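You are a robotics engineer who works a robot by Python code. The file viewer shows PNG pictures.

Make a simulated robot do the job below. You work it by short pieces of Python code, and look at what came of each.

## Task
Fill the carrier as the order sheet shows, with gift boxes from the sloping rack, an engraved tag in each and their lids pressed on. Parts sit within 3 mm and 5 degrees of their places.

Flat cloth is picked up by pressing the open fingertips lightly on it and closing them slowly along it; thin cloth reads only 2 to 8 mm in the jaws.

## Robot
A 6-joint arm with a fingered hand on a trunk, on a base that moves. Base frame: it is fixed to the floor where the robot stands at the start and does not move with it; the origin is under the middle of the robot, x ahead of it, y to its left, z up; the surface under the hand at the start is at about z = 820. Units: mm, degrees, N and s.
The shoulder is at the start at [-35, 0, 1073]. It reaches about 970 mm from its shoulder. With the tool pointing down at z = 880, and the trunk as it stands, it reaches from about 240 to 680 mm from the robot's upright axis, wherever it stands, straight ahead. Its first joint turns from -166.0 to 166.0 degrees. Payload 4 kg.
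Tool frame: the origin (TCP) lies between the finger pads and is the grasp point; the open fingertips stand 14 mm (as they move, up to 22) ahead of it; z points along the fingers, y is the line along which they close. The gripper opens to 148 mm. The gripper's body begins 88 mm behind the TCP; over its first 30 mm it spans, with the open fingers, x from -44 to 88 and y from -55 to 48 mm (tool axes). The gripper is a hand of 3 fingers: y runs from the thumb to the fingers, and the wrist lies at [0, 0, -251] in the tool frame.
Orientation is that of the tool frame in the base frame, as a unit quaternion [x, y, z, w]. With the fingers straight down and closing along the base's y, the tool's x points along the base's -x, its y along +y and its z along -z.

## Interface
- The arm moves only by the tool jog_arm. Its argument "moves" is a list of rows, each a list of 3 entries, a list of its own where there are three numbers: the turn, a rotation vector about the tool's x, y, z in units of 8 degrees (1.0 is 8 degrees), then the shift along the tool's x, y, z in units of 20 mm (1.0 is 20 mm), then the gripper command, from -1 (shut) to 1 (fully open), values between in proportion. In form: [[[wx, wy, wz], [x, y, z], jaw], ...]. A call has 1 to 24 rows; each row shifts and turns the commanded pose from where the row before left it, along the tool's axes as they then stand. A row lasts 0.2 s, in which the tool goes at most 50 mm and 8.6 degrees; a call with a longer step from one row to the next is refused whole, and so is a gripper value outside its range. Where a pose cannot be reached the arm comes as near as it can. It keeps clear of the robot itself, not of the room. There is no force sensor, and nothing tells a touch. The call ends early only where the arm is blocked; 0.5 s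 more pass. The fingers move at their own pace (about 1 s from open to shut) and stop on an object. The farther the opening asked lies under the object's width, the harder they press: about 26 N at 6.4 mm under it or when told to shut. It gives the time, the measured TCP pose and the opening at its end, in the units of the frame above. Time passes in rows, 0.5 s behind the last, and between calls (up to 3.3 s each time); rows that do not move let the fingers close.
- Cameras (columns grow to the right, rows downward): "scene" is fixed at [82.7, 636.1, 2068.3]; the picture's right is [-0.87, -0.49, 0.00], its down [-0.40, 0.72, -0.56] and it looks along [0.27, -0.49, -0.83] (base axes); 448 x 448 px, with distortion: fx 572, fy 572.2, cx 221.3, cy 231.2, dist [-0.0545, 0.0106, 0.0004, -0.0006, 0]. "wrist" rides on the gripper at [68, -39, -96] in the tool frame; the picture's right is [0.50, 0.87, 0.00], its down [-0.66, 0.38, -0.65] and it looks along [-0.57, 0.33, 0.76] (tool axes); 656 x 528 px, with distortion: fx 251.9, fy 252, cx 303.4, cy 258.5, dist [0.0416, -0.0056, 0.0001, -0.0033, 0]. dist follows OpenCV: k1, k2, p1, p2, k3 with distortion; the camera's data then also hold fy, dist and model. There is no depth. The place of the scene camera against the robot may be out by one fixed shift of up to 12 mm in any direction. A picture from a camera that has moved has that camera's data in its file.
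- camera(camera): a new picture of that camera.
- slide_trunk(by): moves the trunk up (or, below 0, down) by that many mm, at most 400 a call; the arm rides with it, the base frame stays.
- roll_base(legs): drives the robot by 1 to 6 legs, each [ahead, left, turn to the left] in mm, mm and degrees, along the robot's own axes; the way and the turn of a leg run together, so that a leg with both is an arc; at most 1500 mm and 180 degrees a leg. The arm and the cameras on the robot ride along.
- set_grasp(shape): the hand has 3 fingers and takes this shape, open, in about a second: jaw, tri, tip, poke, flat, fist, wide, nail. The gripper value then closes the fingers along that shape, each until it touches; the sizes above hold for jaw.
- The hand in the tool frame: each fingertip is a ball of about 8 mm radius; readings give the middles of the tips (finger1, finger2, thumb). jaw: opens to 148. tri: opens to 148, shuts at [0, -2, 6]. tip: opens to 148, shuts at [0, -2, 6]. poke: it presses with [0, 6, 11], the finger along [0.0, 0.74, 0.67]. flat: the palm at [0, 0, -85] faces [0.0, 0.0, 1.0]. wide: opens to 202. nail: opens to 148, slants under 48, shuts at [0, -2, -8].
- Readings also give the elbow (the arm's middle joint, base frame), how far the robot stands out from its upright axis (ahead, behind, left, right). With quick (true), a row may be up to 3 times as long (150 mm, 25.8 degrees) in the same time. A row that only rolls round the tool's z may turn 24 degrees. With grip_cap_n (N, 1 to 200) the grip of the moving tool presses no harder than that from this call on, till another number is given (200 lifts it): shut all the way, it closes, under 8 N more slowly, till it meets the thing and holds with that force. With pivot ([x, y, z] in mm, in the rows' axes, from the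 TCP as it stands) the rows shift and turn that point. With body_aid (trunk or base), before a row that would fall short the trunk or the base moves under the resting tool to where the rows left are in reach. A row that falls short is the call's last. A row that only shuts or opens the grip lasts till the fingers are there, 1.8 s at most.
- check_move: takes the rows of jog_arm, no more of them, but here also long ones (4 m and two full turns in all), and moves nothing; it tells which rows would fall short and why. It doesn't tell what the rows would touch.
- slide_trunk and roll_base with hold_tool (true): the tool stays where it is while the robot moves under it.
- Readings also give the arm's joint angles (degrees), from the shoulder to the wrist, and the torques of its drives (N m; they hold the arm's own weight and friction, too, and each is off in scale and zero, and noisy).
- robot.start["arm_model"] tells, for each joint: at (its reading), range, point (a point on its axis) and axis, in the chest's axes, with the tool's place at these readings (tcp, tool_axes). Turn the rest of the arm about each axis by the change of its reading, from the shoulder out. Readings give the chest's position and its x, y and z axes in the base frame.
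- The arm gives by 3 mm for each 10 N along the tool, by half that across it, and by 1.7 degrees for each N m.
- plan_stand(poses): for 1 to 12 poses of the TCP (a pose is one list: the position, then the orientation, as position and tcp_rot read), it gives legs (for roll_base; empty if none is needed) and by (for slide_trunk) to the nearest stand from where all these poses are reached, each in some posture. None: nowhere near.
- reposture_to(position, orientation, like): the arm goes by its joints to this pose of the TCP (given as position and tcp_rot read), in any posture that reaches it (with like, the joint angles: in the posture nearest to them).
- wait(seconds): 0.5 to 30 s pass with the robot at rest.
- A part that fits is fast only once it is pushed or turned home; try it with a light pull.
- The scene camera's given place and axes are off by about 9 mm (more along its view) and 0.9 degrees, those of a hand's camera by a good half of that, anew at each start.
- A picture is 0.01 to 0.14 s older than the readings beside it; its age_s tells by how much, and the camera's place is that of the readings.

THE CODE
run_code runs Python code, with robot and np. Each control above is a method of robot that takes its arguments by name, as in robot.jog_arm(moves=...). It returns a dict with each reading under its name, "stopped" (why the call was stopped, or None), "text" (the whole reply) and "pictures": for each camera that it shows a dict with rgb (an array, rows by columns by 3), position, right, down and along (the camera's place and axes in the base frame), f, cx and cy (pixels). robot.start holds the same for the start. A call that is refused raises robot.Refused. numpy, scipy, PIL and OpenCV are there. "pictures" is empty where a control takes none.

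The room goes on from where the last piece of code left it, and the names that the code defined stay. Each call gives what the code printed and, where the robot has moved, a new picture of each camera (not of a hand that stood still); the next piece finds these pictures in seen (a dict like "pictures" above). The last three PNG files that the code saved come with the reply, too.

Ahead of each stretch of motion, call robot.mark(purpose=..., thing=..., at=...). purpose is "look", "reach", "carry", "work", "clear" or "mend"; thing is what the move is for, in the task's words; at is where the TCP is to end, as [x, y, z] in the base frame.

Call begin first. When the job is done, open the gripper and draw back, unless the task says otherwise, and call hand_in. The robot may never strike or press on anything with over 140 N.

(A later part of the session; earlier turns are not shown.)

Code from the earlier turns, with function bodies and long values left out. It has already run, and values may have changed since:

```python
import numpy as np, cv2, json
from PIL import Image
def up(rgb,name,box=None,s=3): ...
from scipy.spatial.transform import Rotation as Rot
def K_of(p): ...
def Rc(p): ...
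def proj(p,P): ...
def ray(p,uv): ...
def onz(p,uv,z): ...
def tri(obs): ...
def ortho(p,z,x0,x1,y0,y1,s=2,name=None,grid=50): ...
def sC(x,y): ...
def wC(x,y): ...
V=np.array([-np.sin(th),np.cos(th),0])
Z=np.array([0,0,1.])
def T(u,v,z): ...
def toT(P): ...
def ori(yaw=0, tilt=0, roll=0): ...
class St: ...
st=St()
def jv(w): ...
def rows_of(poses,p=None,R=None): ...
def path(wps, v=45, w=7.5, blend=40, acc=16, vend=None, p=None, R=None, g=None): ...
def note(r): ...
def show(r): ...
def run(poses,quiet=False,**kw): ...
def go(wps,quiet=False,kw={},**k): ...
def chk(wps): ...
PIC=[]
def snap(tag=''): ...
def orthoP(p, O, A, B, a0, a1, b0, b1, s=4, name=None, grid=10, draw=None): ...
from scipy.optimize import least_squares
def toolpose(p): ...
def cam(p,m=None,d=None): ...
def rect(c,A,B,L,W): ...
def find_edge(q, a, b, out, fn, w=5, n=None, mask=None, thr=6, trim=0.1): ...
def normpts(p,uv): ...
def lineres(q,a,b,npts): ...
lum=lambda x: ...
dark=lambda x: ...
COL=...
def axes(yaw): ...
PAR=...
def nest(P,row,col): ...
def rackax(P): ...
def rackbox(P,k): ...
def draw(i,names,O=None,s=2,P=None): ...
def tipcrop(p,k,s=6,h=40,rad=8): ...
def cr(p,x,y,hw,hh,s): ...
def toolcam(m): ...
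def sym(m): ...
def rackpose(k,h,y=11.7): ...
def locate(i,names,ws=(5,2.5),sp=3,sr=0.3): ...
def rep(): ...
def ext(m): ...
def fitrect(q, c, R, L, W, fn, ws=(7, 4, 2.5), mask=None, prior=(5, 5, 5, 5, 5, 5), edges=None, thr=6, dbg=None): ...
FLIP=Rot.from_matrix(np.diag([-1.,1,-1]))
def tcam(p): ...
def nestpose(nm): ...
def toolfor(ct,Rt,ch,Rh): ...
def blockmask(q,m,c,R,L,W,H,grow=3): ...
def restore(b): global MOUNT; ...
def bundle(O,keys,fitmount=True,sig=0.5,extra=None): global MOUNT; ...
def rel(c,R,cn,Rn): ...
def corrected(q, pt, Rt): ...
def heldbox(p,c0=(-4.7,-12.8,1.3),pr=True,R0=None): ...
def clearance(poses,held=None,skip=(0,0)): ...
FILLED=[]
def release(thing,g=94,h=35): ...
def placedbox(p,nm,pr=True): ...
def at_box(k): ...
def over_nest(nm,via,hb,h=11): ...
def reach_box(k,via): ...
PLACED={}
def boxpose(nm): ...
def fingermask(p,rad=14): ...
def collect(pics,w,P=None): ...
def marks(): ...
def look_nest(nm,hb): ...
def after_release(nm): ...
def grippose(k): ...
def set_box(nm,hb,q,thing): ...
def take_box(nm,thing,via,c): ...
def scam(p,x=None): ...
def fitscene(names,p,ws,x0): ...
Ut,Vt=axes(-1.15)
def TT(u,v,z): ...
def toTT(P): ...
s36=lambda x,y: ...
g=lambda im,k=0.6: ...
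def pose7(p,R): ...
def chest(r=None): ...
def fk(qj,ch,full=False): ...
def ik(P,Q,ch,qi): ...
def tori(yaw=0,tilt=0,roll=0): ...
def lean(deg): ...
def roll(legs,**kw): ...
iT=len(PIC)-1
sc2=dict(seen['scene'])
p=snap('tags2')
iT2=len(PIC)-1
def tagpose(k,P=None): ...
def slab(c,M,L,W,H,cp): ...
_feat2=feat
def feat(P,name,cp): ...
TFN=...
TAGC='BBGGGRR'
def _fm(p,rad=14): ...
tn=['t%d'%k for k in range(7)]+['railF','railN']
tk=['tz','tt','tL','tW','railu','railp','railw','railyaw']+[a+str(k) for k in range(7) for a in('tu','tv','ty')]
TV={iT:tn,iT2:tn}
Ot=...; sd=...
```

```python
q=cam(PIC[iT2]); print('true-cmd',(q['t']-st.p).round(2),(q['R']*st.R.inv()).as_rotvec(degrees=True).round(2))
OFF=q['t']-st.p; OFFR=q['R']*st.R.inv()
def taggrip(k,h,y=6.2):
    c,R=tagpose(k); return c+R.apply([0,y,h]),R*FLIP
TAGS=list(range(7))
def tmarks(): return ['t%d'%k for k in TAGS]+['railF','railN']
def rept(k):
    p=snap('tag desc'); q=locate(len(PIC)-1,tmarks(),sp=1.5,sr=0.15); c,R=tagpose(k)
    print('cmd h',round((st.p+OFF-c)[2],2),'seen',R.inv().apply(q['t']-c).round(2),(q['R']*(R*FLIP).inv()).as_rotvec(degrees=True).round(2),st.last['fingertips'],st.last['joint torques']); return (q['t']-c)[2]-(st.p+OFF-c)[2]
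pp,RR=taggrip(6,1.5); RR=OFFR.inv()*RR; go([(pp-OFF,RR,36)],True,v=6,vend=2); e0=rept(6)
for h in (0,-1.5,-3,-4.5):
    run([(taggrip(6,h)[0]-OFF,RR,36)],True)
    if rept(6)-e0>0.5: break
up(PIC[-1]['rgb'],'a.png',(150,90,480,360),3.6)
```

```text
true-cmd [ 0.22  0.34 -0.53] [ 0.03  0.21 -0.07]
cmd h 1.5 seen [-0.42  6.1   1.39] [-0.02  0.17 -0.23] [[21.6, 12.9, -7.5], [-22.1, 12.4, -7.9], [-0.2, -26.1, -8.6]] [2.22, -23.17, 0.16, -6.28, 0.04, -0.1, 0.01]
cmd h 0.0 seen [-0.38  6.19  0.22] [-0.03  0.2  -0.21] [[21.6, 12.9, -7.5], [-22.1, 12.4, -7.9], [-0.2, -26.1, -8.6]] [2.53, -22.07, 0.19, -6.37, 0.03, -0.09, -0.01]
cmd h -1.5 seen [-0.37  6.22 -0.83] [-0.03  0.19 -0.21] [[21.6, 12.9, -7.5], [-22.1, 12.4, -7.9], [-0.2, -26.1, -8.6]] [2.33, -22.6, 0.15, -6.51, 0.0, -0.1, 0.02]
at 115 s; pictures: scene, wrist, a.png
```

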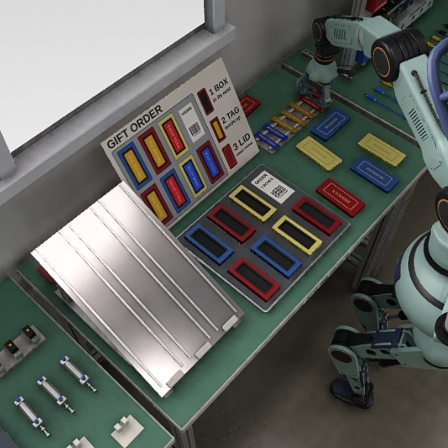

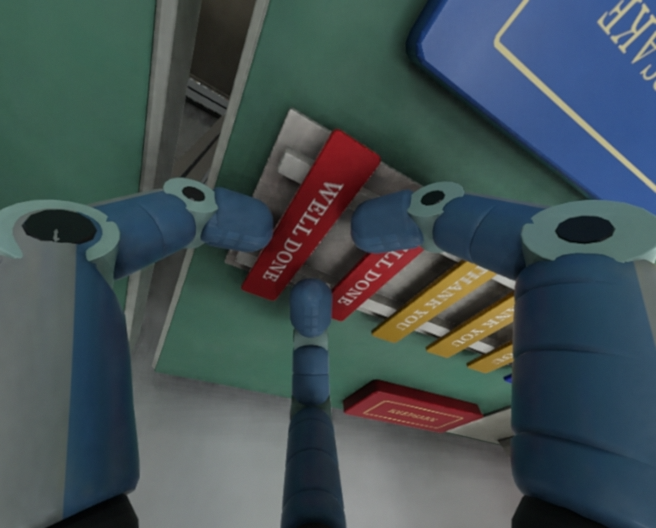

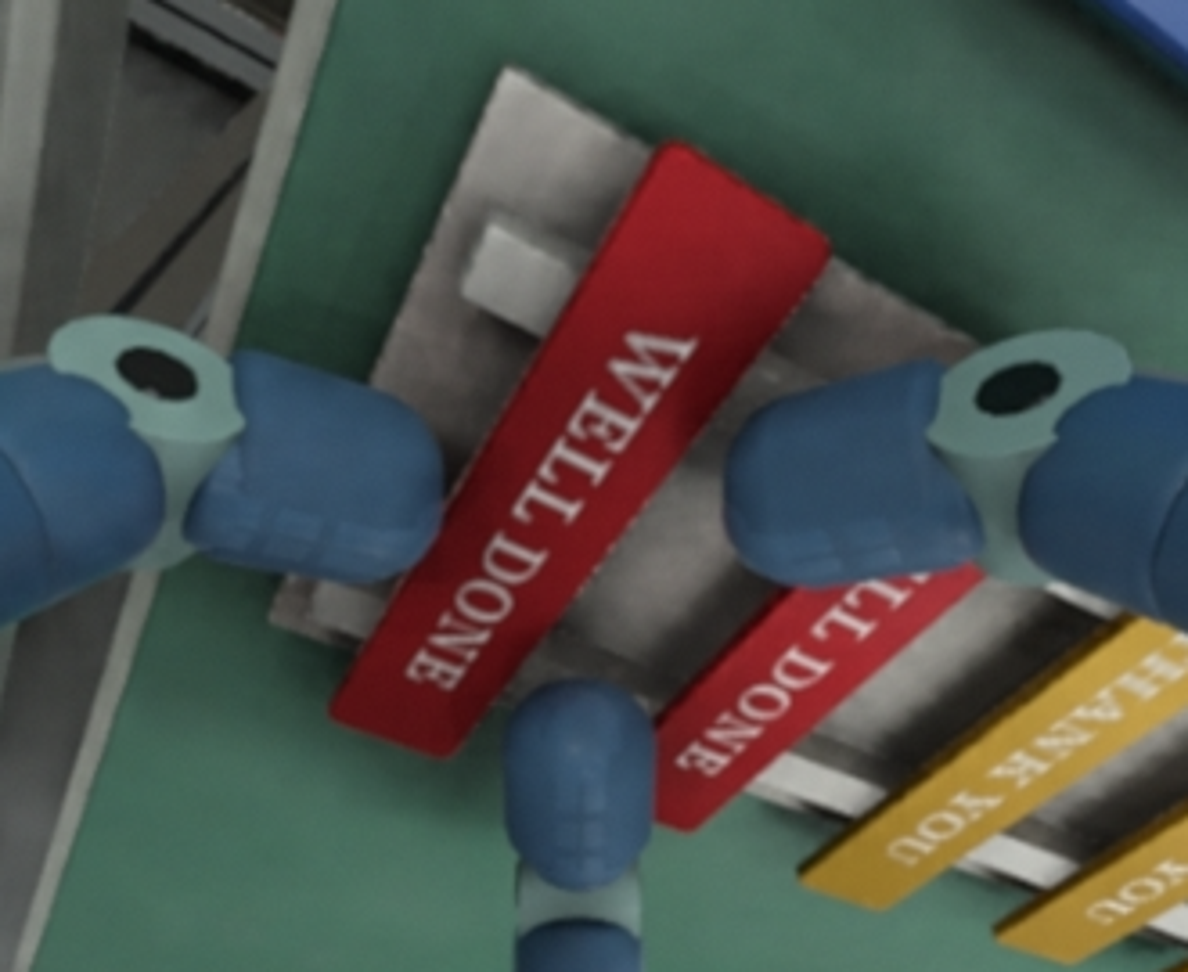

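```python
def disc(p,x,y,h=22):
    im=p['rgb'][y-h:y+h,x-h:x+h].astype(float); g=im[...,1]; m=np.clip((np.median(g[g>np.percentile(g,70)])*0.75-g)/25,0,1)*(im[...,2]-im[...,0]<18)
    from scipy.ndimage import label
    lb,n=label(m>0.3); k=lb[h,h]; w=m*(lb==k); Y,X=np.mgrid[y-h:y+h,x-h:x+h]; return np.round([(w*X).sum()/w.sum(),(w*Y).sum()/w.sum()],2)
print(disc(PIC[iT2],433,198),disc(PIC[-1],433,198))
for h in (-3,-4.5,-6):
    run([(taggrip(6,h)[0]-OFF,RR,36)],True); e=rept(6); print(disc(PIC[-1],433,198))
    if e>1.3 or st.last['joint torques'][1]>-21: break
up(PIC[-1]['rgb'],'a.png',(150,90,480,360),3.6)
```

```text
[432.21 197.44] [432.14 197.51]
cmd h -3.0 seen [-0.33  6.24 -2.81] [-0.03  0.19 -0.2 ] [[21.6, 12.9, -7.5], [-22.1, 12.4, -7.9], [-0.2, -26.1, -8.6]] [2.26, -22.62, -0.05, -6.33, 0.04, -0.08, 0.01]
[432.2  197.47]
cmd h -4.5 seen [-0.39  6.26 -3.78] [-0.02  0.21 -0.22] [[21.6, 12.9, -7.5], [-22.1, 12.4, -7.9], [-0.2, -26.1, -8.6]] [2.38, -22.72, 0.18, -6.33, 0.01, -0.06, 0.03]
[432.15 197.5 ]
cmd h -6.0 seen [-0.9   5.85 -5.26] [-0.01  0.16 -0.25] [[21.6, 12.9, -7.5], [-22.1, 12.4, -7.9], [-0.2, -26.1, -8.6]] [1.95, -22.28, 0.09, -6.72, -0.02, 0.06, 0.07]
[432.14 197.18]
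at 116 s; pictures: scene, wrist, a.png
```

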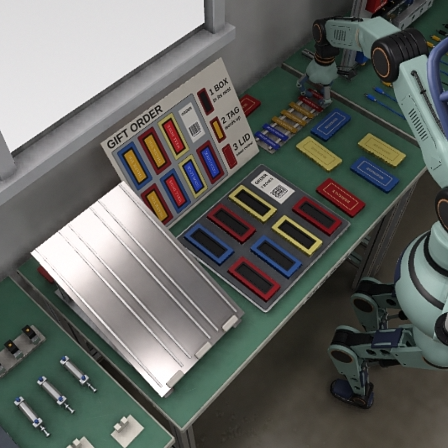

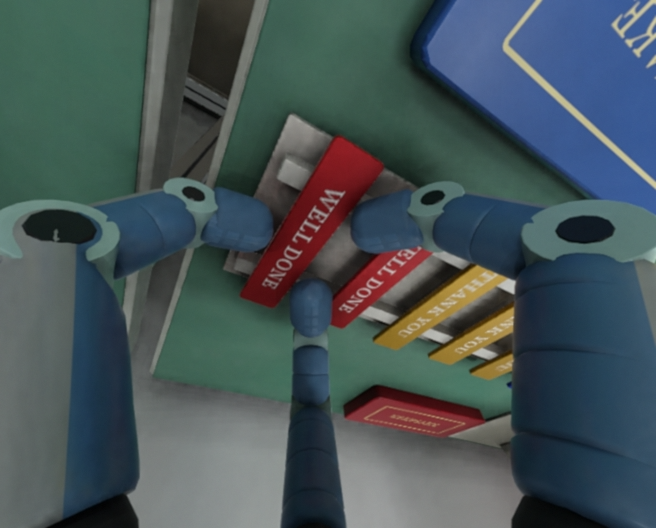

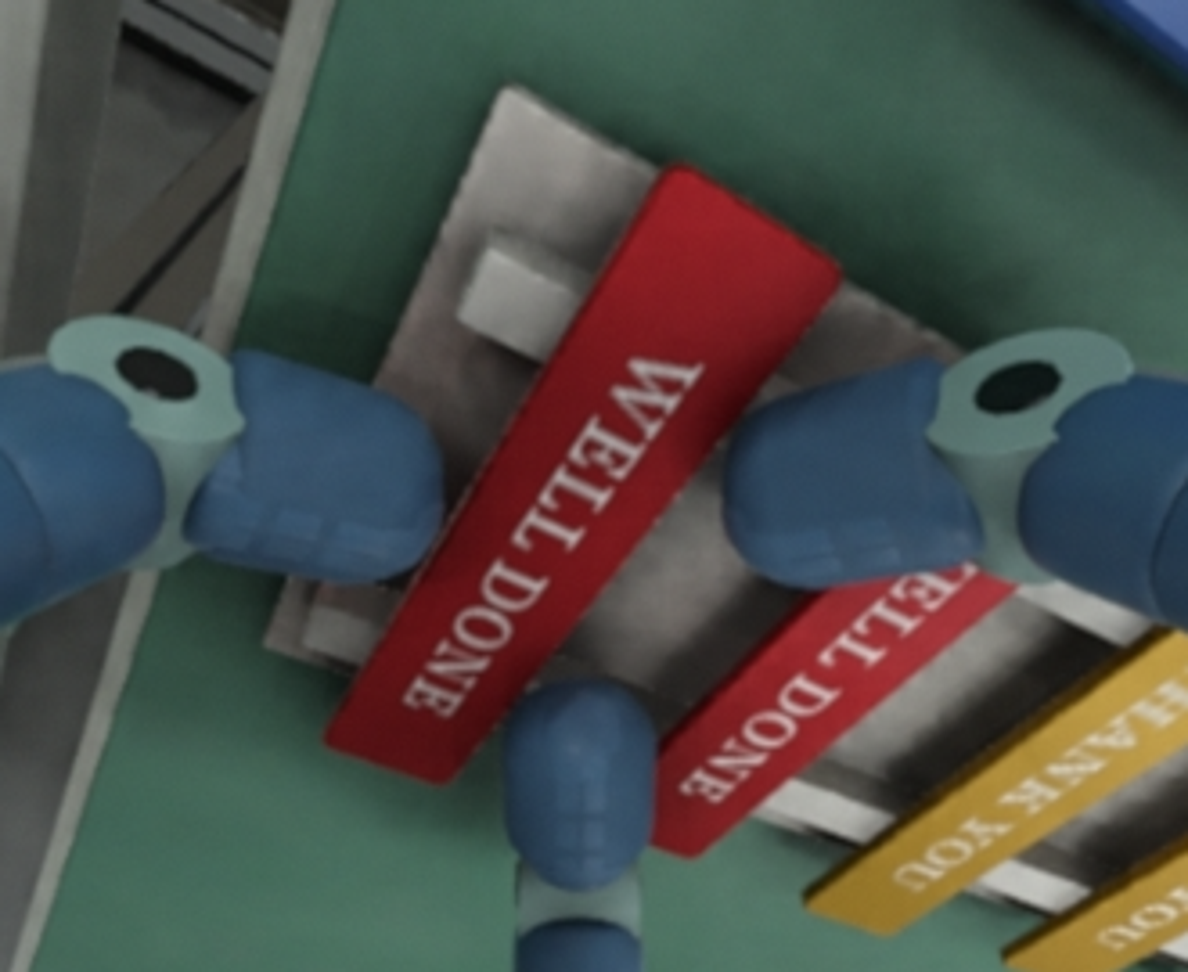

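```python
def heldtag(p,k,c0=(0,-6,-5),R0=None,pr=True,dbg=None,ws=(8,5,2.5)):
    q=tcam(p); m=_fm(p)
    c,R,info=fitrect(q,np.array(c0,float),R0 or FLIP,PAR['tL'],PAR['tW'],COL[TAGC[k]],ws=ws,mask=m,dbg=dbg,prior=(5,5,5,8,5,5))
    if pr: print('tag in tool',c.round(2),(R*FLIP.inv()).as_rotvec(degrees=True).round(2),info)
    assert len(info)==4 and min(n for _,n,_ in info)>=4 and max(e for _,_,e in info)<0.4,'bad fit'
    return c,R
heldtag(PIC[-1],6)
r=run([(st.p-Z*0.6,st.R,36),(st.p-Z*0.6,st.R,0)],grip_cap_n=5)
p=snap('tag grip'); up(p['rgb'],'a.png',(150,90,480,360),3.6); ht=heldtag(p,6)
```

```text
tag in tool [-1.08 -5.68 -4.74] [-0.43 -0.72 -0.18] [(0, 6, 0.08), (1, 17, 0.26), (2, 6, 0.11), (3, 12, 0.03)]
t 117.2 stop None uvz [ 602.4 -572.9  831.3] err [-0.2  0.2 -0.5] [-0.06  0.34 -0.3 ] w 24.9 tips [[14.4, 9.1, -7.7], [-18.7, 11.2, -7.8], [0.3, -23.3, -8.0]] q [39.1, 51.2, 0.0, 63.5, 7.0, 58.0, -116.6] tq [2.56, -22.22, 0.11, -5.93, 0.01, -0.19, -0.02]
tag in tool [-1.52 -6.34 -5.38] [ 0.09 -0.69 -1.71] [(0, 6, 0.13), (1, 14, 0.22), (2, 6, 0.11), (3, 9, 0.17)]
at 117 s; pictures: scene, wrist, a.png
```

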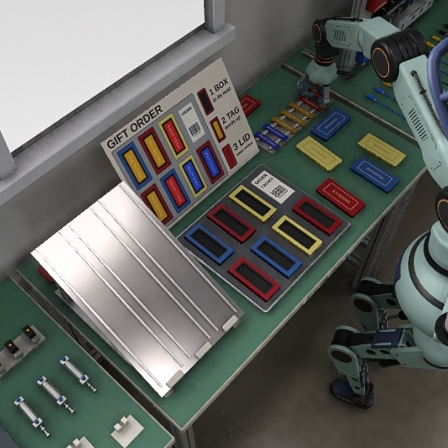

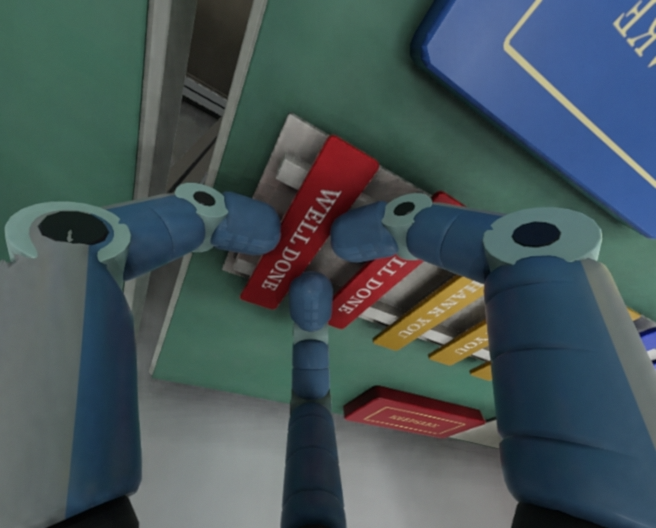

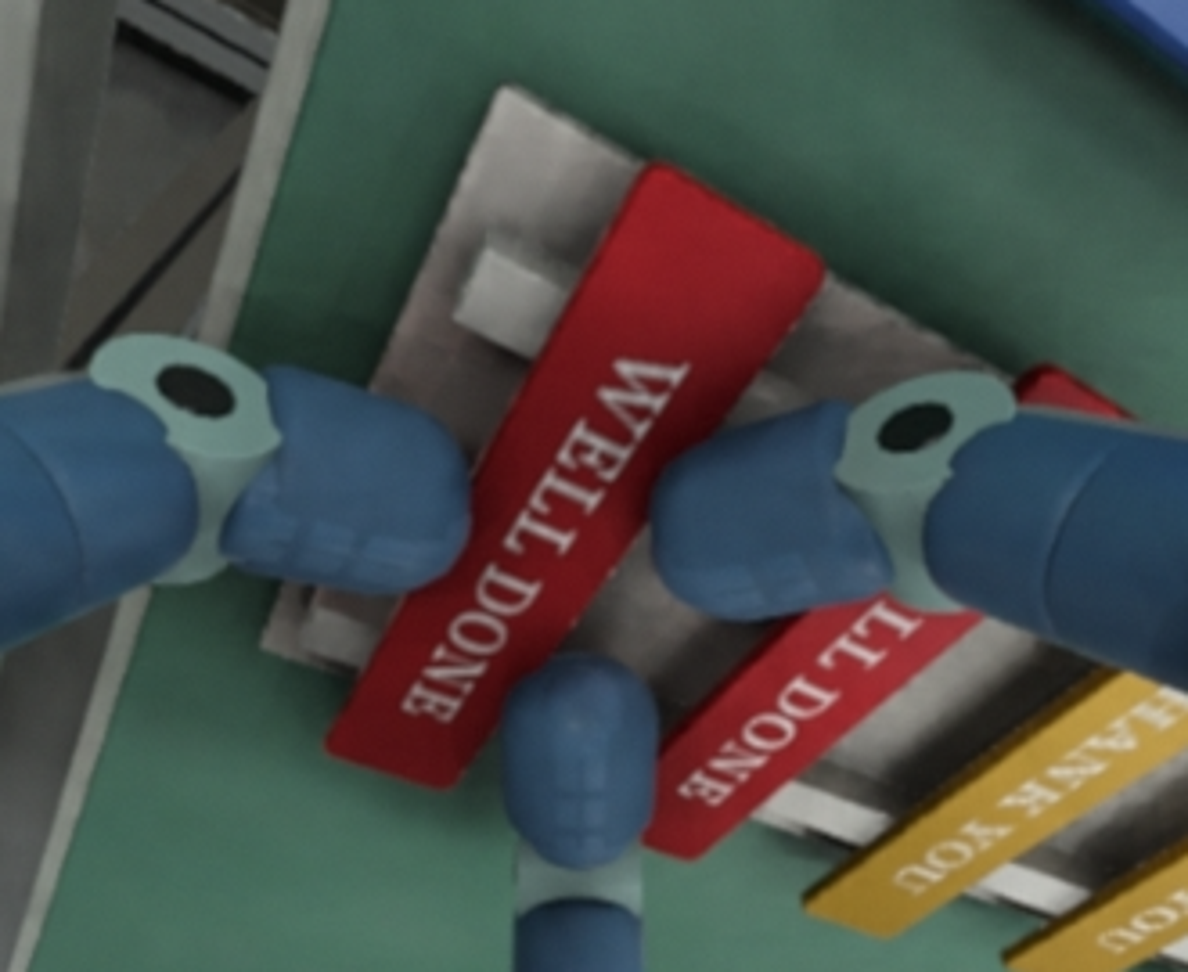

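```python
robot.mark(purpose='carry',thing='red tag into the far yellow box',at=(boxpose('F2')[0]+V*6).round().tolist())
r=run([(st.p+Z*z,st.R,0) for z in (3,9,17,25)])
p=snap('tag lift'); up(p['rgb'],'a.png',(150,90,480,360),3.6); ht=heldtag(p,6,ht[0],ht[1])
```

```text
t 118.5 stop None uvz [ 602.4 -573.1  854.9] err [-0.2 -0.  -1.9] [-0.06  0.34 -0.3 ] w 18.1 tips [[4.0, 6.3, -10.5], [-13.9, 8.1, -10.7], [0.1, -23.1, -7.4]] q [39.3, 49.2, 0.0, 63.2, 6.9, 60.3, -116.6] tq [2.59, -22.28, 0.1, -6.8, -0.01, 0.05, -0.01]
tag in tool [-1.35 -9.03 -6.52] [-2.04 -4.65  1.41] [(1, 13, 0.1), (3, 10, 0.24)]
Traceback (most recent call last):
  File "code66", line 4, in <module>
    p=snap('tag lift'); up(p['rgb'],'a.png',(150,90,480,360),3.6); ht=heldtag(p,6,ht[0],ht[1])
                                                                      ~~~~~~~^^^^^^^^^^^^^^^^^
  File "code65", line 6, in heldtag
    assert len(info)==4 and min(n for _,n,_ in info)>=4 and max(e for _,_,e in info)<0.4,'bad fit'
           ^^^^^^^^^^^^^^^^^^^^^^^^^^^^^^^^^^^^^^^^^^^^^^^^^^^^^^^^^^^^^^^^^^^^^^^^^^^^^
AssertionError: bad fit
at 118 s; pictures: scene, wrist, a.png
```

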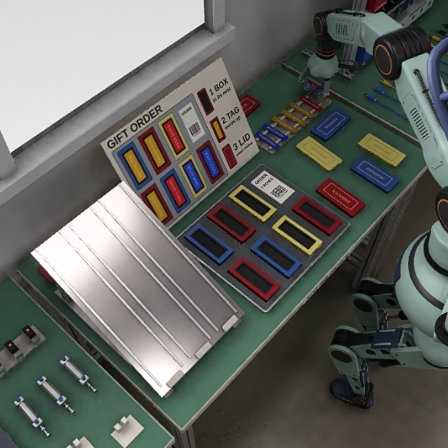

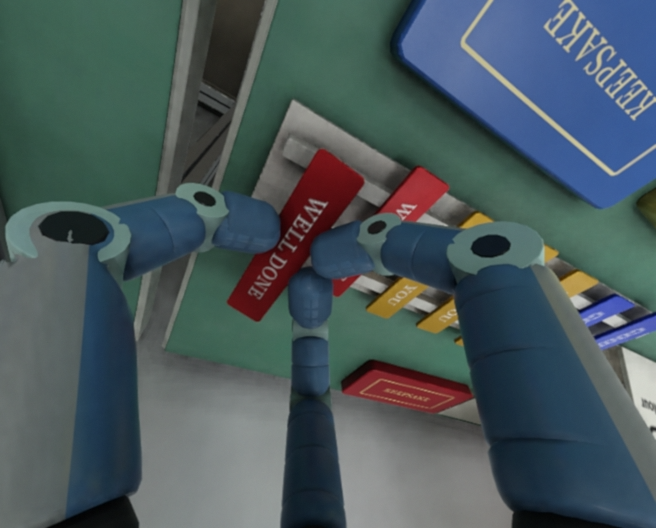

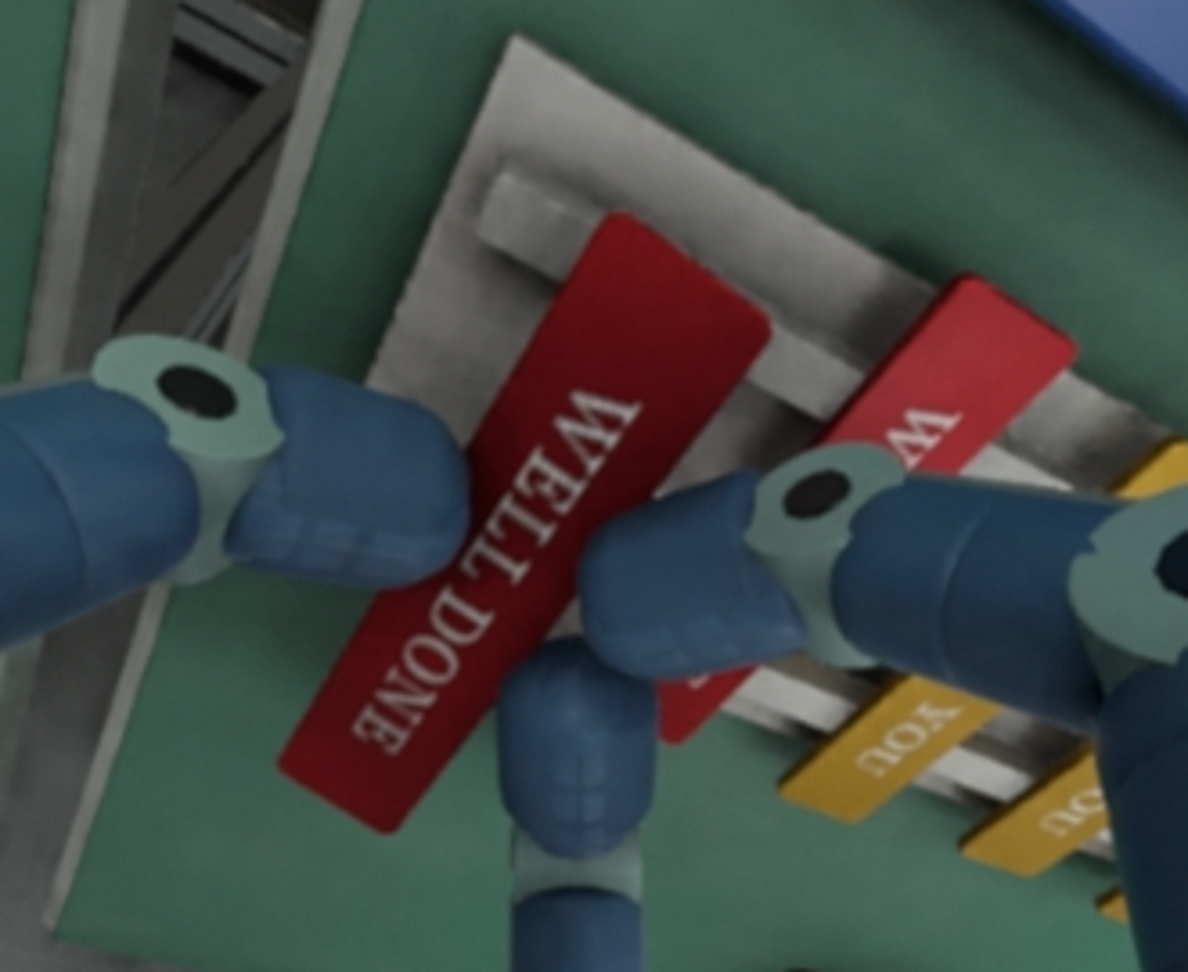

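```python
def corners_fit(q,uvs,L,W,c0,R0):
    # uvs: near-right, near-left, far-left, far-right
    K=np.array([[-L/2,-W/2,0],[-L/2,W/2,0],[L/2,W/2,0],[L/2,-W/2,0]])
    s=least_squares(lambda x:(proj(q,x[:3]+(R0*Rot.from_rotvec(x[3:])).apply(K))-uvs).ravel(),np.r_[c0,0,0,0]); return s.x[:3],R0*Rot.from_rotvec(s.x[3:]),s.fun.round(1)
uv=np.array([(618,205),(777,322),(390,840),(273,765)])/3.6+[150,90]-0.5
c_,R_,e=corners_fit(tcam(p),uv,PAR['tL'],PAR['tW'],ht[0],ht[1]); print(c_.round(1),(R_*FLIP.inv()).as_rotvec(degrees=True).round(1),e)
ht=heldtag(p,6,c_,R_,dbg='a.png',ws=(4,2.5))
```

```text
[-9.  -7.9 -2.1] [-17.9  -8.4   1.4] [ 0.  -0.  -0.   0.  -0.1 -0.   0.1  0.1]
tag in tool [-8.39 -8.4  -3.77] [-15.98  -6.78   1.12] [(0, 6, 0.13), (1, 13, 0.11), (2, 6, 0.17), (3, 11, 0.2)]
at 118 s; pictures: a.png
```

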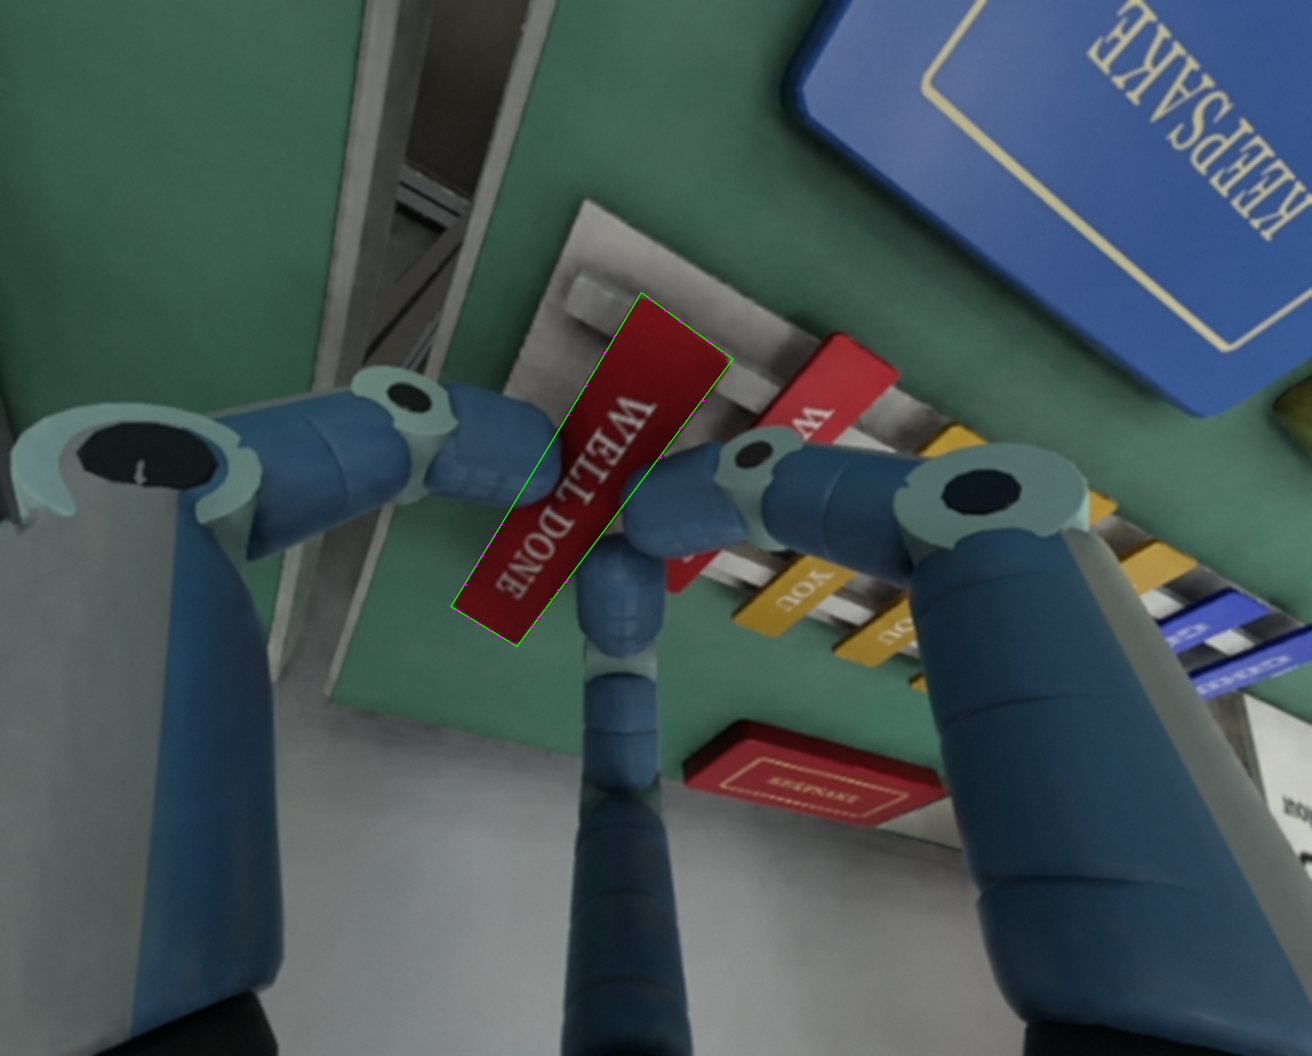

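```python
r=robot.wait(seconds=0.6); note(r); show(r)
p=snap('tag hold'); h2=heldtag(p,6,ht[0],ht[1],ws=(4,2.5))
```

```text
t 119.1 stop None uvz [ 602.5 -573.3  855.1] err [-0.2 -0.2 -1.7] [-0.06  0.34 -0.3 ] w 18.1 tips [[4.0, 6.3, -10.5], [-13.9, 8.1, -10.7], [0.1, -23.1, -7.4]] q [39.3, 49.3, 0.0, 63.1, 6.9, 60.4, -116.6] tq [2.28, -22.43, -0.05, -6.48, 0.02, 0.0, 0.02]
tag in tool [-8.39 -8.42 -3.79] [-16.05  -6.77   1.09] [(0, 6, 0.11), (1, 13, 0.09), (2, 6, 0.14), (3, 11, 0.18)]
at 119 s; pictures: scene, wrist
```

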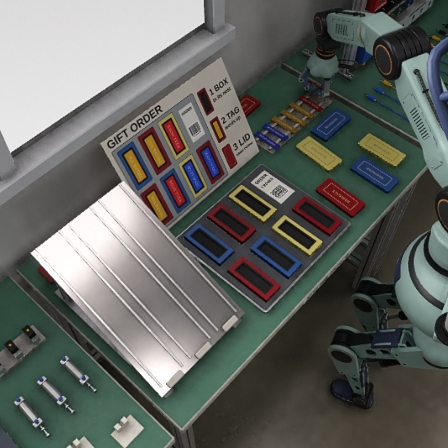

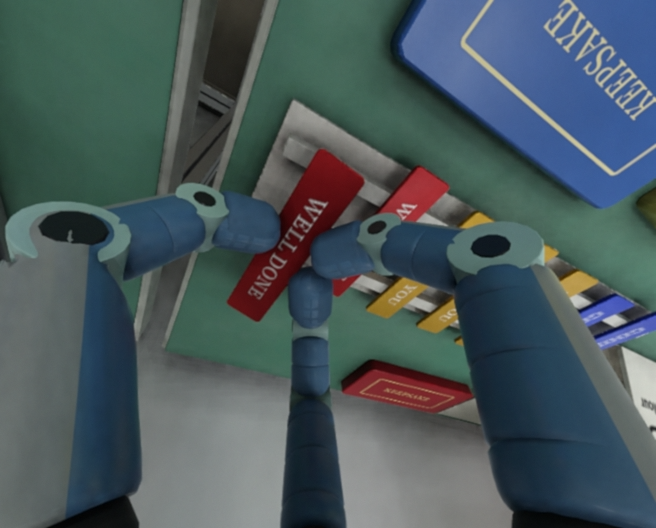

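```python
ht=h2
def tagtarget(nm,ht,h,keep=0.0):
    c,R=boxpose(nm); return toolfor(c+Z*h,R*Rot.from_euler('x',keep,degrees=True),*ht)
pp,RR=tagtarget('F2',ht,14,2)
r=go([(TT(575,-520,882),tori(-1),0,30),(TT(490,-270,890),RR,0),(pp+Z*22,RR,0),(pp,RR,0,14)],v=42,blend=50,acc=12)
def look_tag(nm,k,ht,tag='tag over '):
    p=snap(tag+nm); ht=heldtag(p,k,ht[0],ht[1],ws=(5,2.5)); p['held']=ht+(88,21,3); p['filled']=list(FILLED)
    q=locate(len(PIC)-1,marks(),sp=1.5,sr=0.2)
    print('tag vs box',rel(q['t']+q['R'].apply(ht[0]),q['R']*ht[1],*boxpose(nm)),'true-cmd',(q['t']-st.p).round(2),(q['R']*st.R.inv()).as_rotvec(degrees=True).round(2)); return ht,q
ht,q=look_tag('F2',6,ht); Image.fromarray(draw(len(PIC)-1,marks())).save('a.png')
```

```text
t 122.7 stop None uvz [ 478.4 -107.4  854.5] err [-1.3 -1.4 -1.4] [ 0.01 -0.13 -0.25] w 18.1 tips [[4.0, 6.3, -10.5], [-13.9, 8.1, -10.7], [0.1, -23.1, -7.4]] q [-13.7, 33.4, 0.0, 93.8, -13.9, 56.6, -54.4] tq [-0.64, -18.99, -0.07, -5.43, 0.01, 0.21, -0.02]
tag in tool [-7.95 -9.13 -6.27] [-18.38  -6.28   0.87] [(0, 6, 0.13), (1, 13, 0.11), (2, 6, 0.16), (3, 10, 0.07)]
tag vs box (array([-2.13, -0.62, 15.06]), array([ 4.49,  0.32, -0.13])) true-cmd [-2.02 -0.01 -1.57] [ 0.1  -0.23 -0.15]
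at 123 s; pictures: scene, wrist, a.png
```

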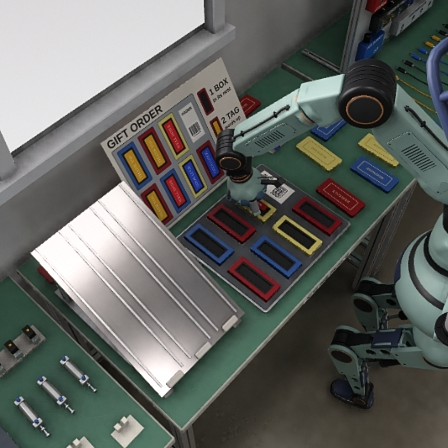

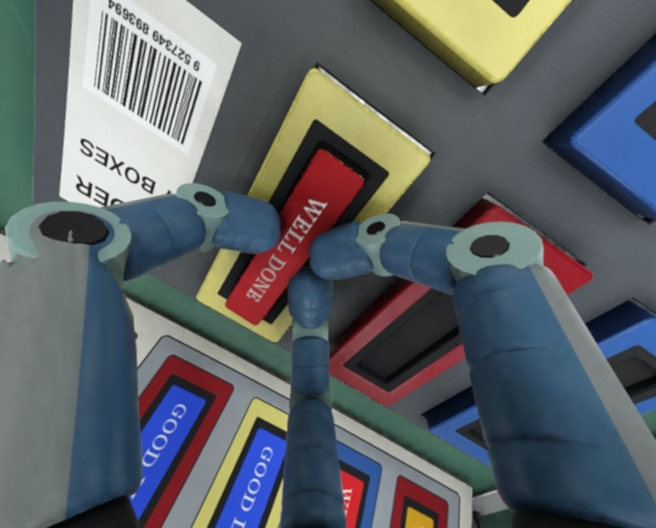

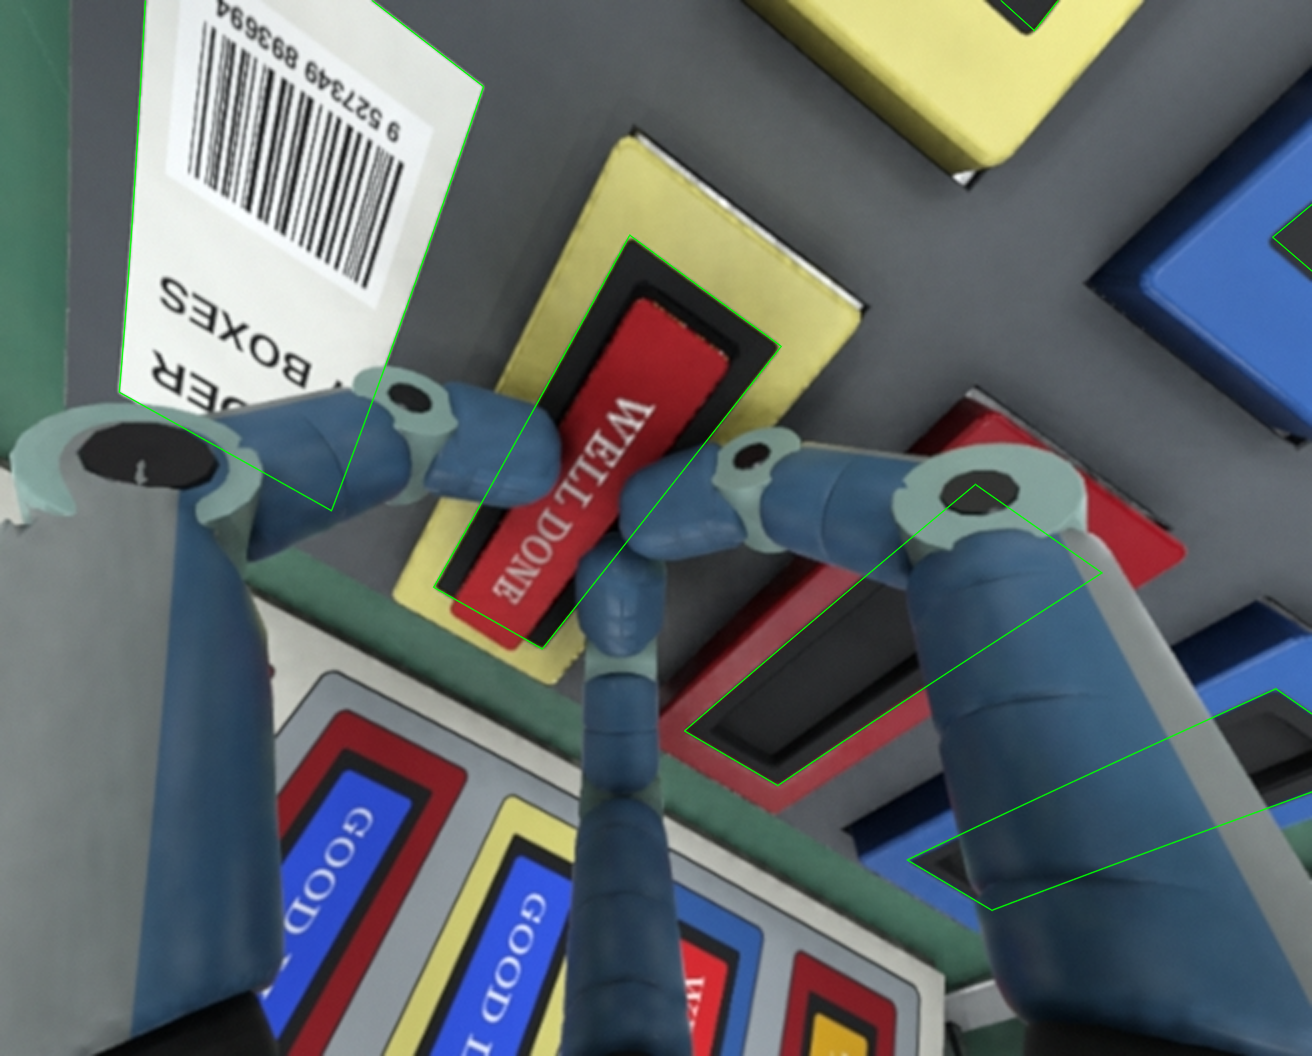

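```python
htm=((ht[0]+h2[0])/2,Rot.concatenate([ht[1],h2[1]]).mean())
pp,RR=corrected(q,*tagtarget('F2',htm,3.0,3))
go([(pp+Z*5,RR,0),(pp,RR,0,3)],v=6,blend=1.5,vend=2)
ht,q=look_tag('F2',6,ht); up(PIC[-1]['rgb'],'a.png',(150,60,480,360),3.6)
```

```text
t 123.6 stop None uvz [ 481.1 -104.5  845.2] err [-0.1  0.8  0.1] [-0.1  -0.27  0.12] w 18.4 tips [[2.5, 6.4, -10.4], [-13.4, 7.1, -12.6], [0.1, -23.1, -7.4]] q [-14.0, 34.8, 0.0, 93.0, -14.8, 56.1, -53.9] tq [-0.27, -15.87, 0.17, -3.11, -0.08, 0.33, 0.04]
tag in tool [-8.17 -9.34 -6.63] [-19.32  -8.35   1.41] [(0, 6, 0.14), (1, 14, 0.08), (2, 6, 0.09), (3, 11, 0.1)]
tag vs box (array([1.96, 0.9 , 6.94]), array([ 4.96, -2.03,  0.03])) true-cmd [-0.09  0.53  0.65] [-0.09 -0.4   0.19]
at 124 s; pictures: scene, wrist, a.png
```

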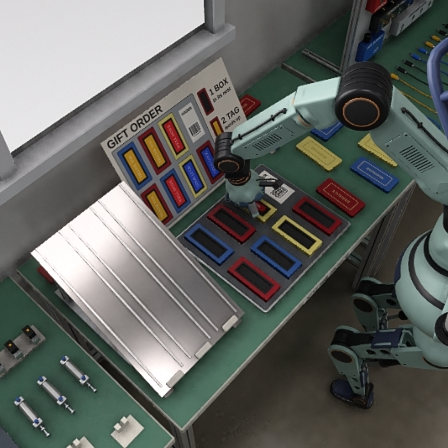

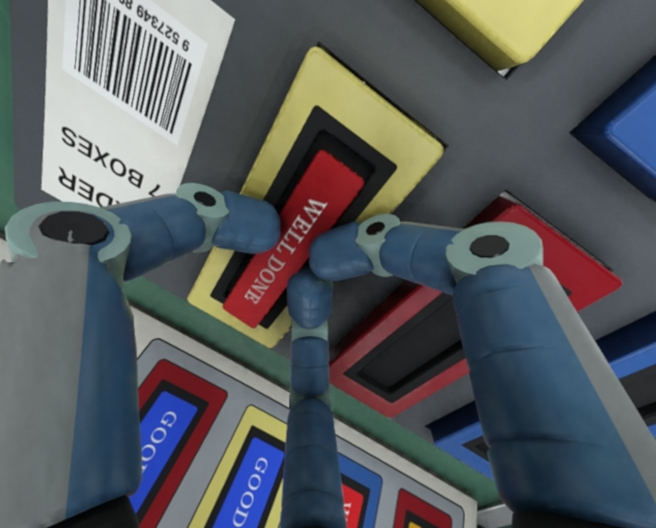

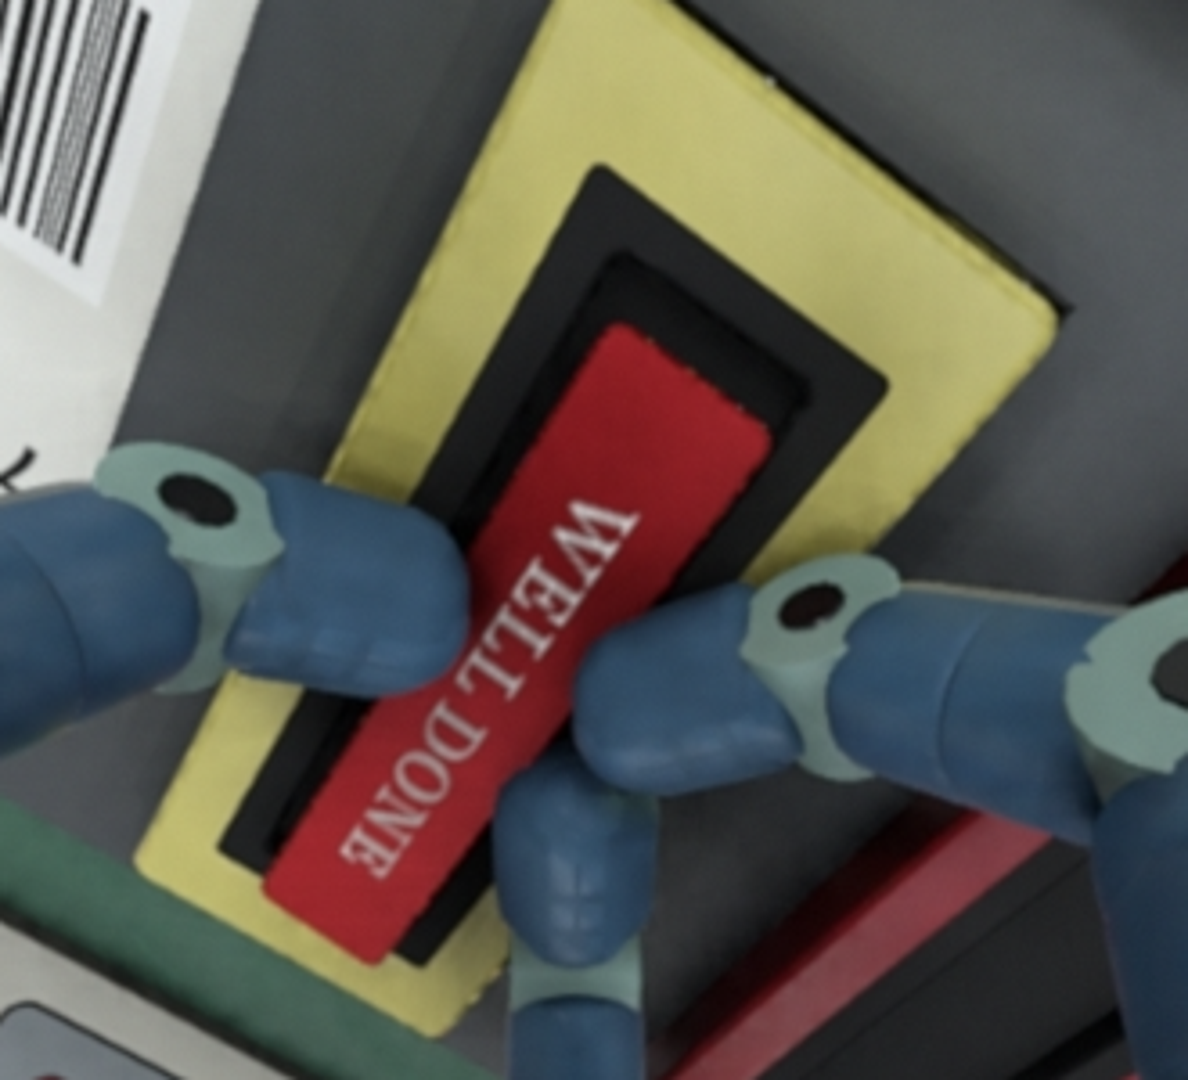

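```python
p1=st.p+Z*2.2-Ut*2.2-Vt*0.7
run([(st.p+Z*2.2-Ut*0.8,st.R,0),(p1,st.R,0)],True)
ht,q=look_tag('F2',6,ht)
```

```text
tag in tool [-8.13 -9.35 -6.66] [-19.54  -7.86   1.32] [(0, 6, 0.15), (1, 14, 0.08), (2, 6, 0.07), (3, 11, 0.12)]
tag vs box (array([-0.17,  0.12,  7.73]), array([ 5.14, -1.5 ,  0.08])) true-cmd [-0.03  0.43 -0.8 ] [-0.11 -0.35  0.23]
at 124 s; pictures: scene, wrist
```

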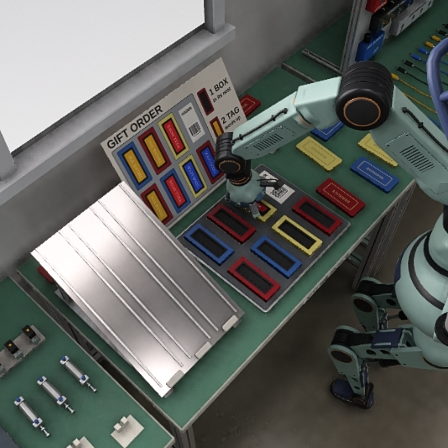

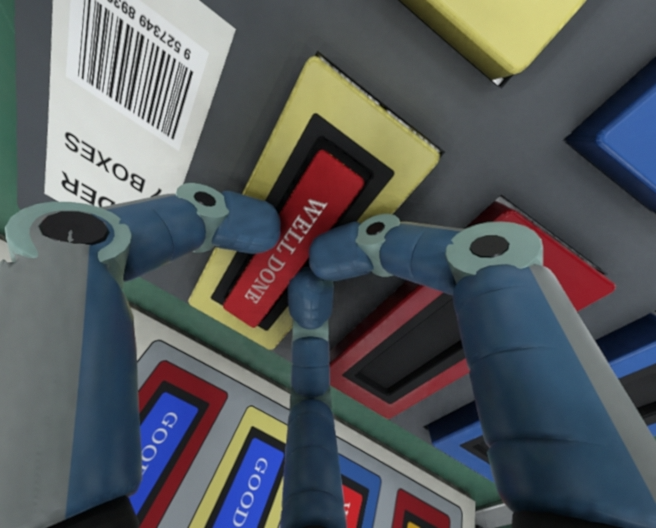

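```python
INBOX={}
def placedtag(p,nm,k,pr=True):
    c,R=boxpose(nm); q=cam(p)
    c2,R2,info=fitrect(q,c-Z*0.5,R,PAR['tL'],PAR['tW'],COL[TAGC[k]],mask=_fm(p),ws=(8,4,2.5),prior=(5,5,1,3,3,5))
    d,a=rel(c2,R2,c,R); print(nm,'tag vs box',d,a,info); return d,a
def drop_tag(nm,k,thing,h=24):
    robot.mark(purpose='clear',thing=thing,at=(st.p+Z*h).round().tolist())
    run([(st.p,st.R,35)]+path([(st.p+Z*h,st.R,35,20)],g=35,vend=12),True)
    p=snap('tag in '+nm); p['filled']=list(FILLED); locate(len(PIC)-1,marks(),sp=1.5,sr=0.2); INBOX[nm]=k; TAGS.remove(k)
    c_,R_=placedbox(p,nm); d,a=rel(c_,R_,*nestpose(nm)); PLACED[nm]=(d[0],d[1],a[2])
    up(p['rgb'],'a.png',(150,60,480,360),3.2); return placedtag(p,nm,k)
drop_tag('F2',6,'red tag')
```

```text
F2 box vs nest (array([ 0.45, -1.01,  0.07]), array([0.03, 0.34, 0.18])) [(0, 8, 0.03), (1, 13, 0.03), (2, 8, 0.02), (3, 13, 0.02)]
F2 tag vs box [-2.65 -0.79  0.74] [0.47 1.38 0.54] [(0, 6, 0.1), (1, 11, 0.15), (2, 6, 0.19), (3, 21, 0.28)]
at 126 s; pictures: scene, wrist, a.png
```

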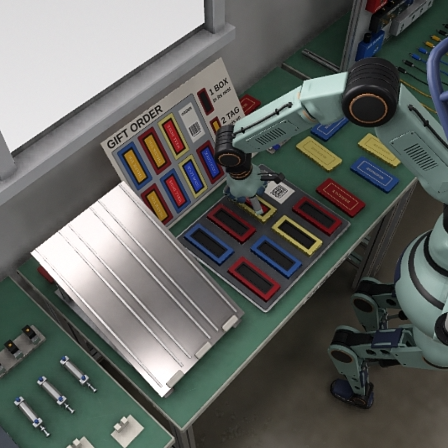

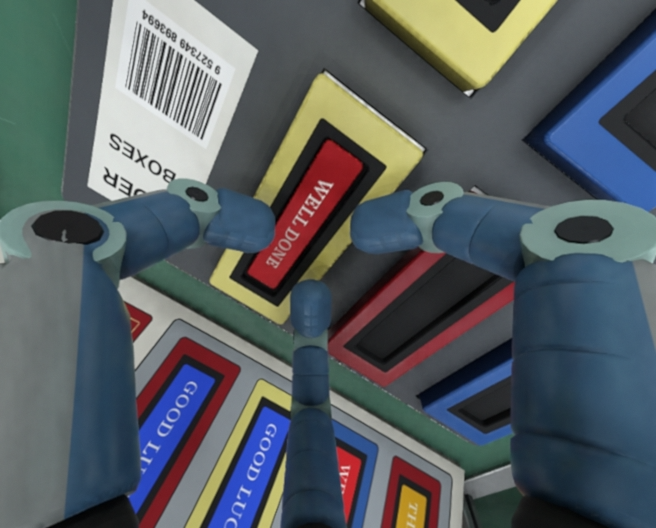

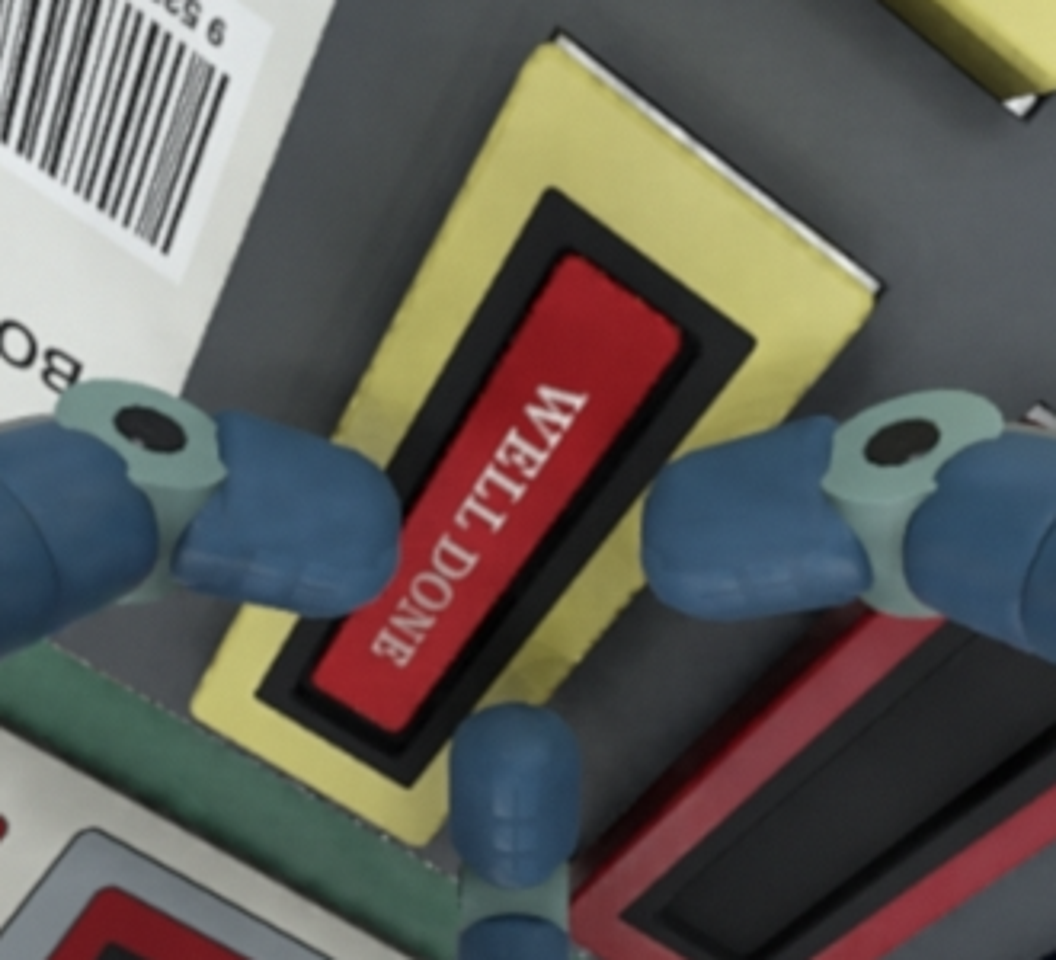

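```python
c,R=boxpose('F2'); M=R.as_matrix(); q=cam(PIC[-1]); print(R.inv().apply(q['position']-c))
gam=lambda im,k=0.5:(255*(im/255.)**k).astype(np.uint8)
qq=dict(q); qq['rgb']=gam(q['rgb']); q2=cam(PIC[15]); q2['rgb']=gam(q2['rgb'])
Image.fromarray(np.hstack([orthoP(x,c,M[:,0],M[:,1],-58,58,-24,24,10,grid=5) for x in (qq,q2)])).save('a.png')
```

```text
[-55.01496984  -5.99386036 122.60616993]
at 126 s; pictures: a.png
```

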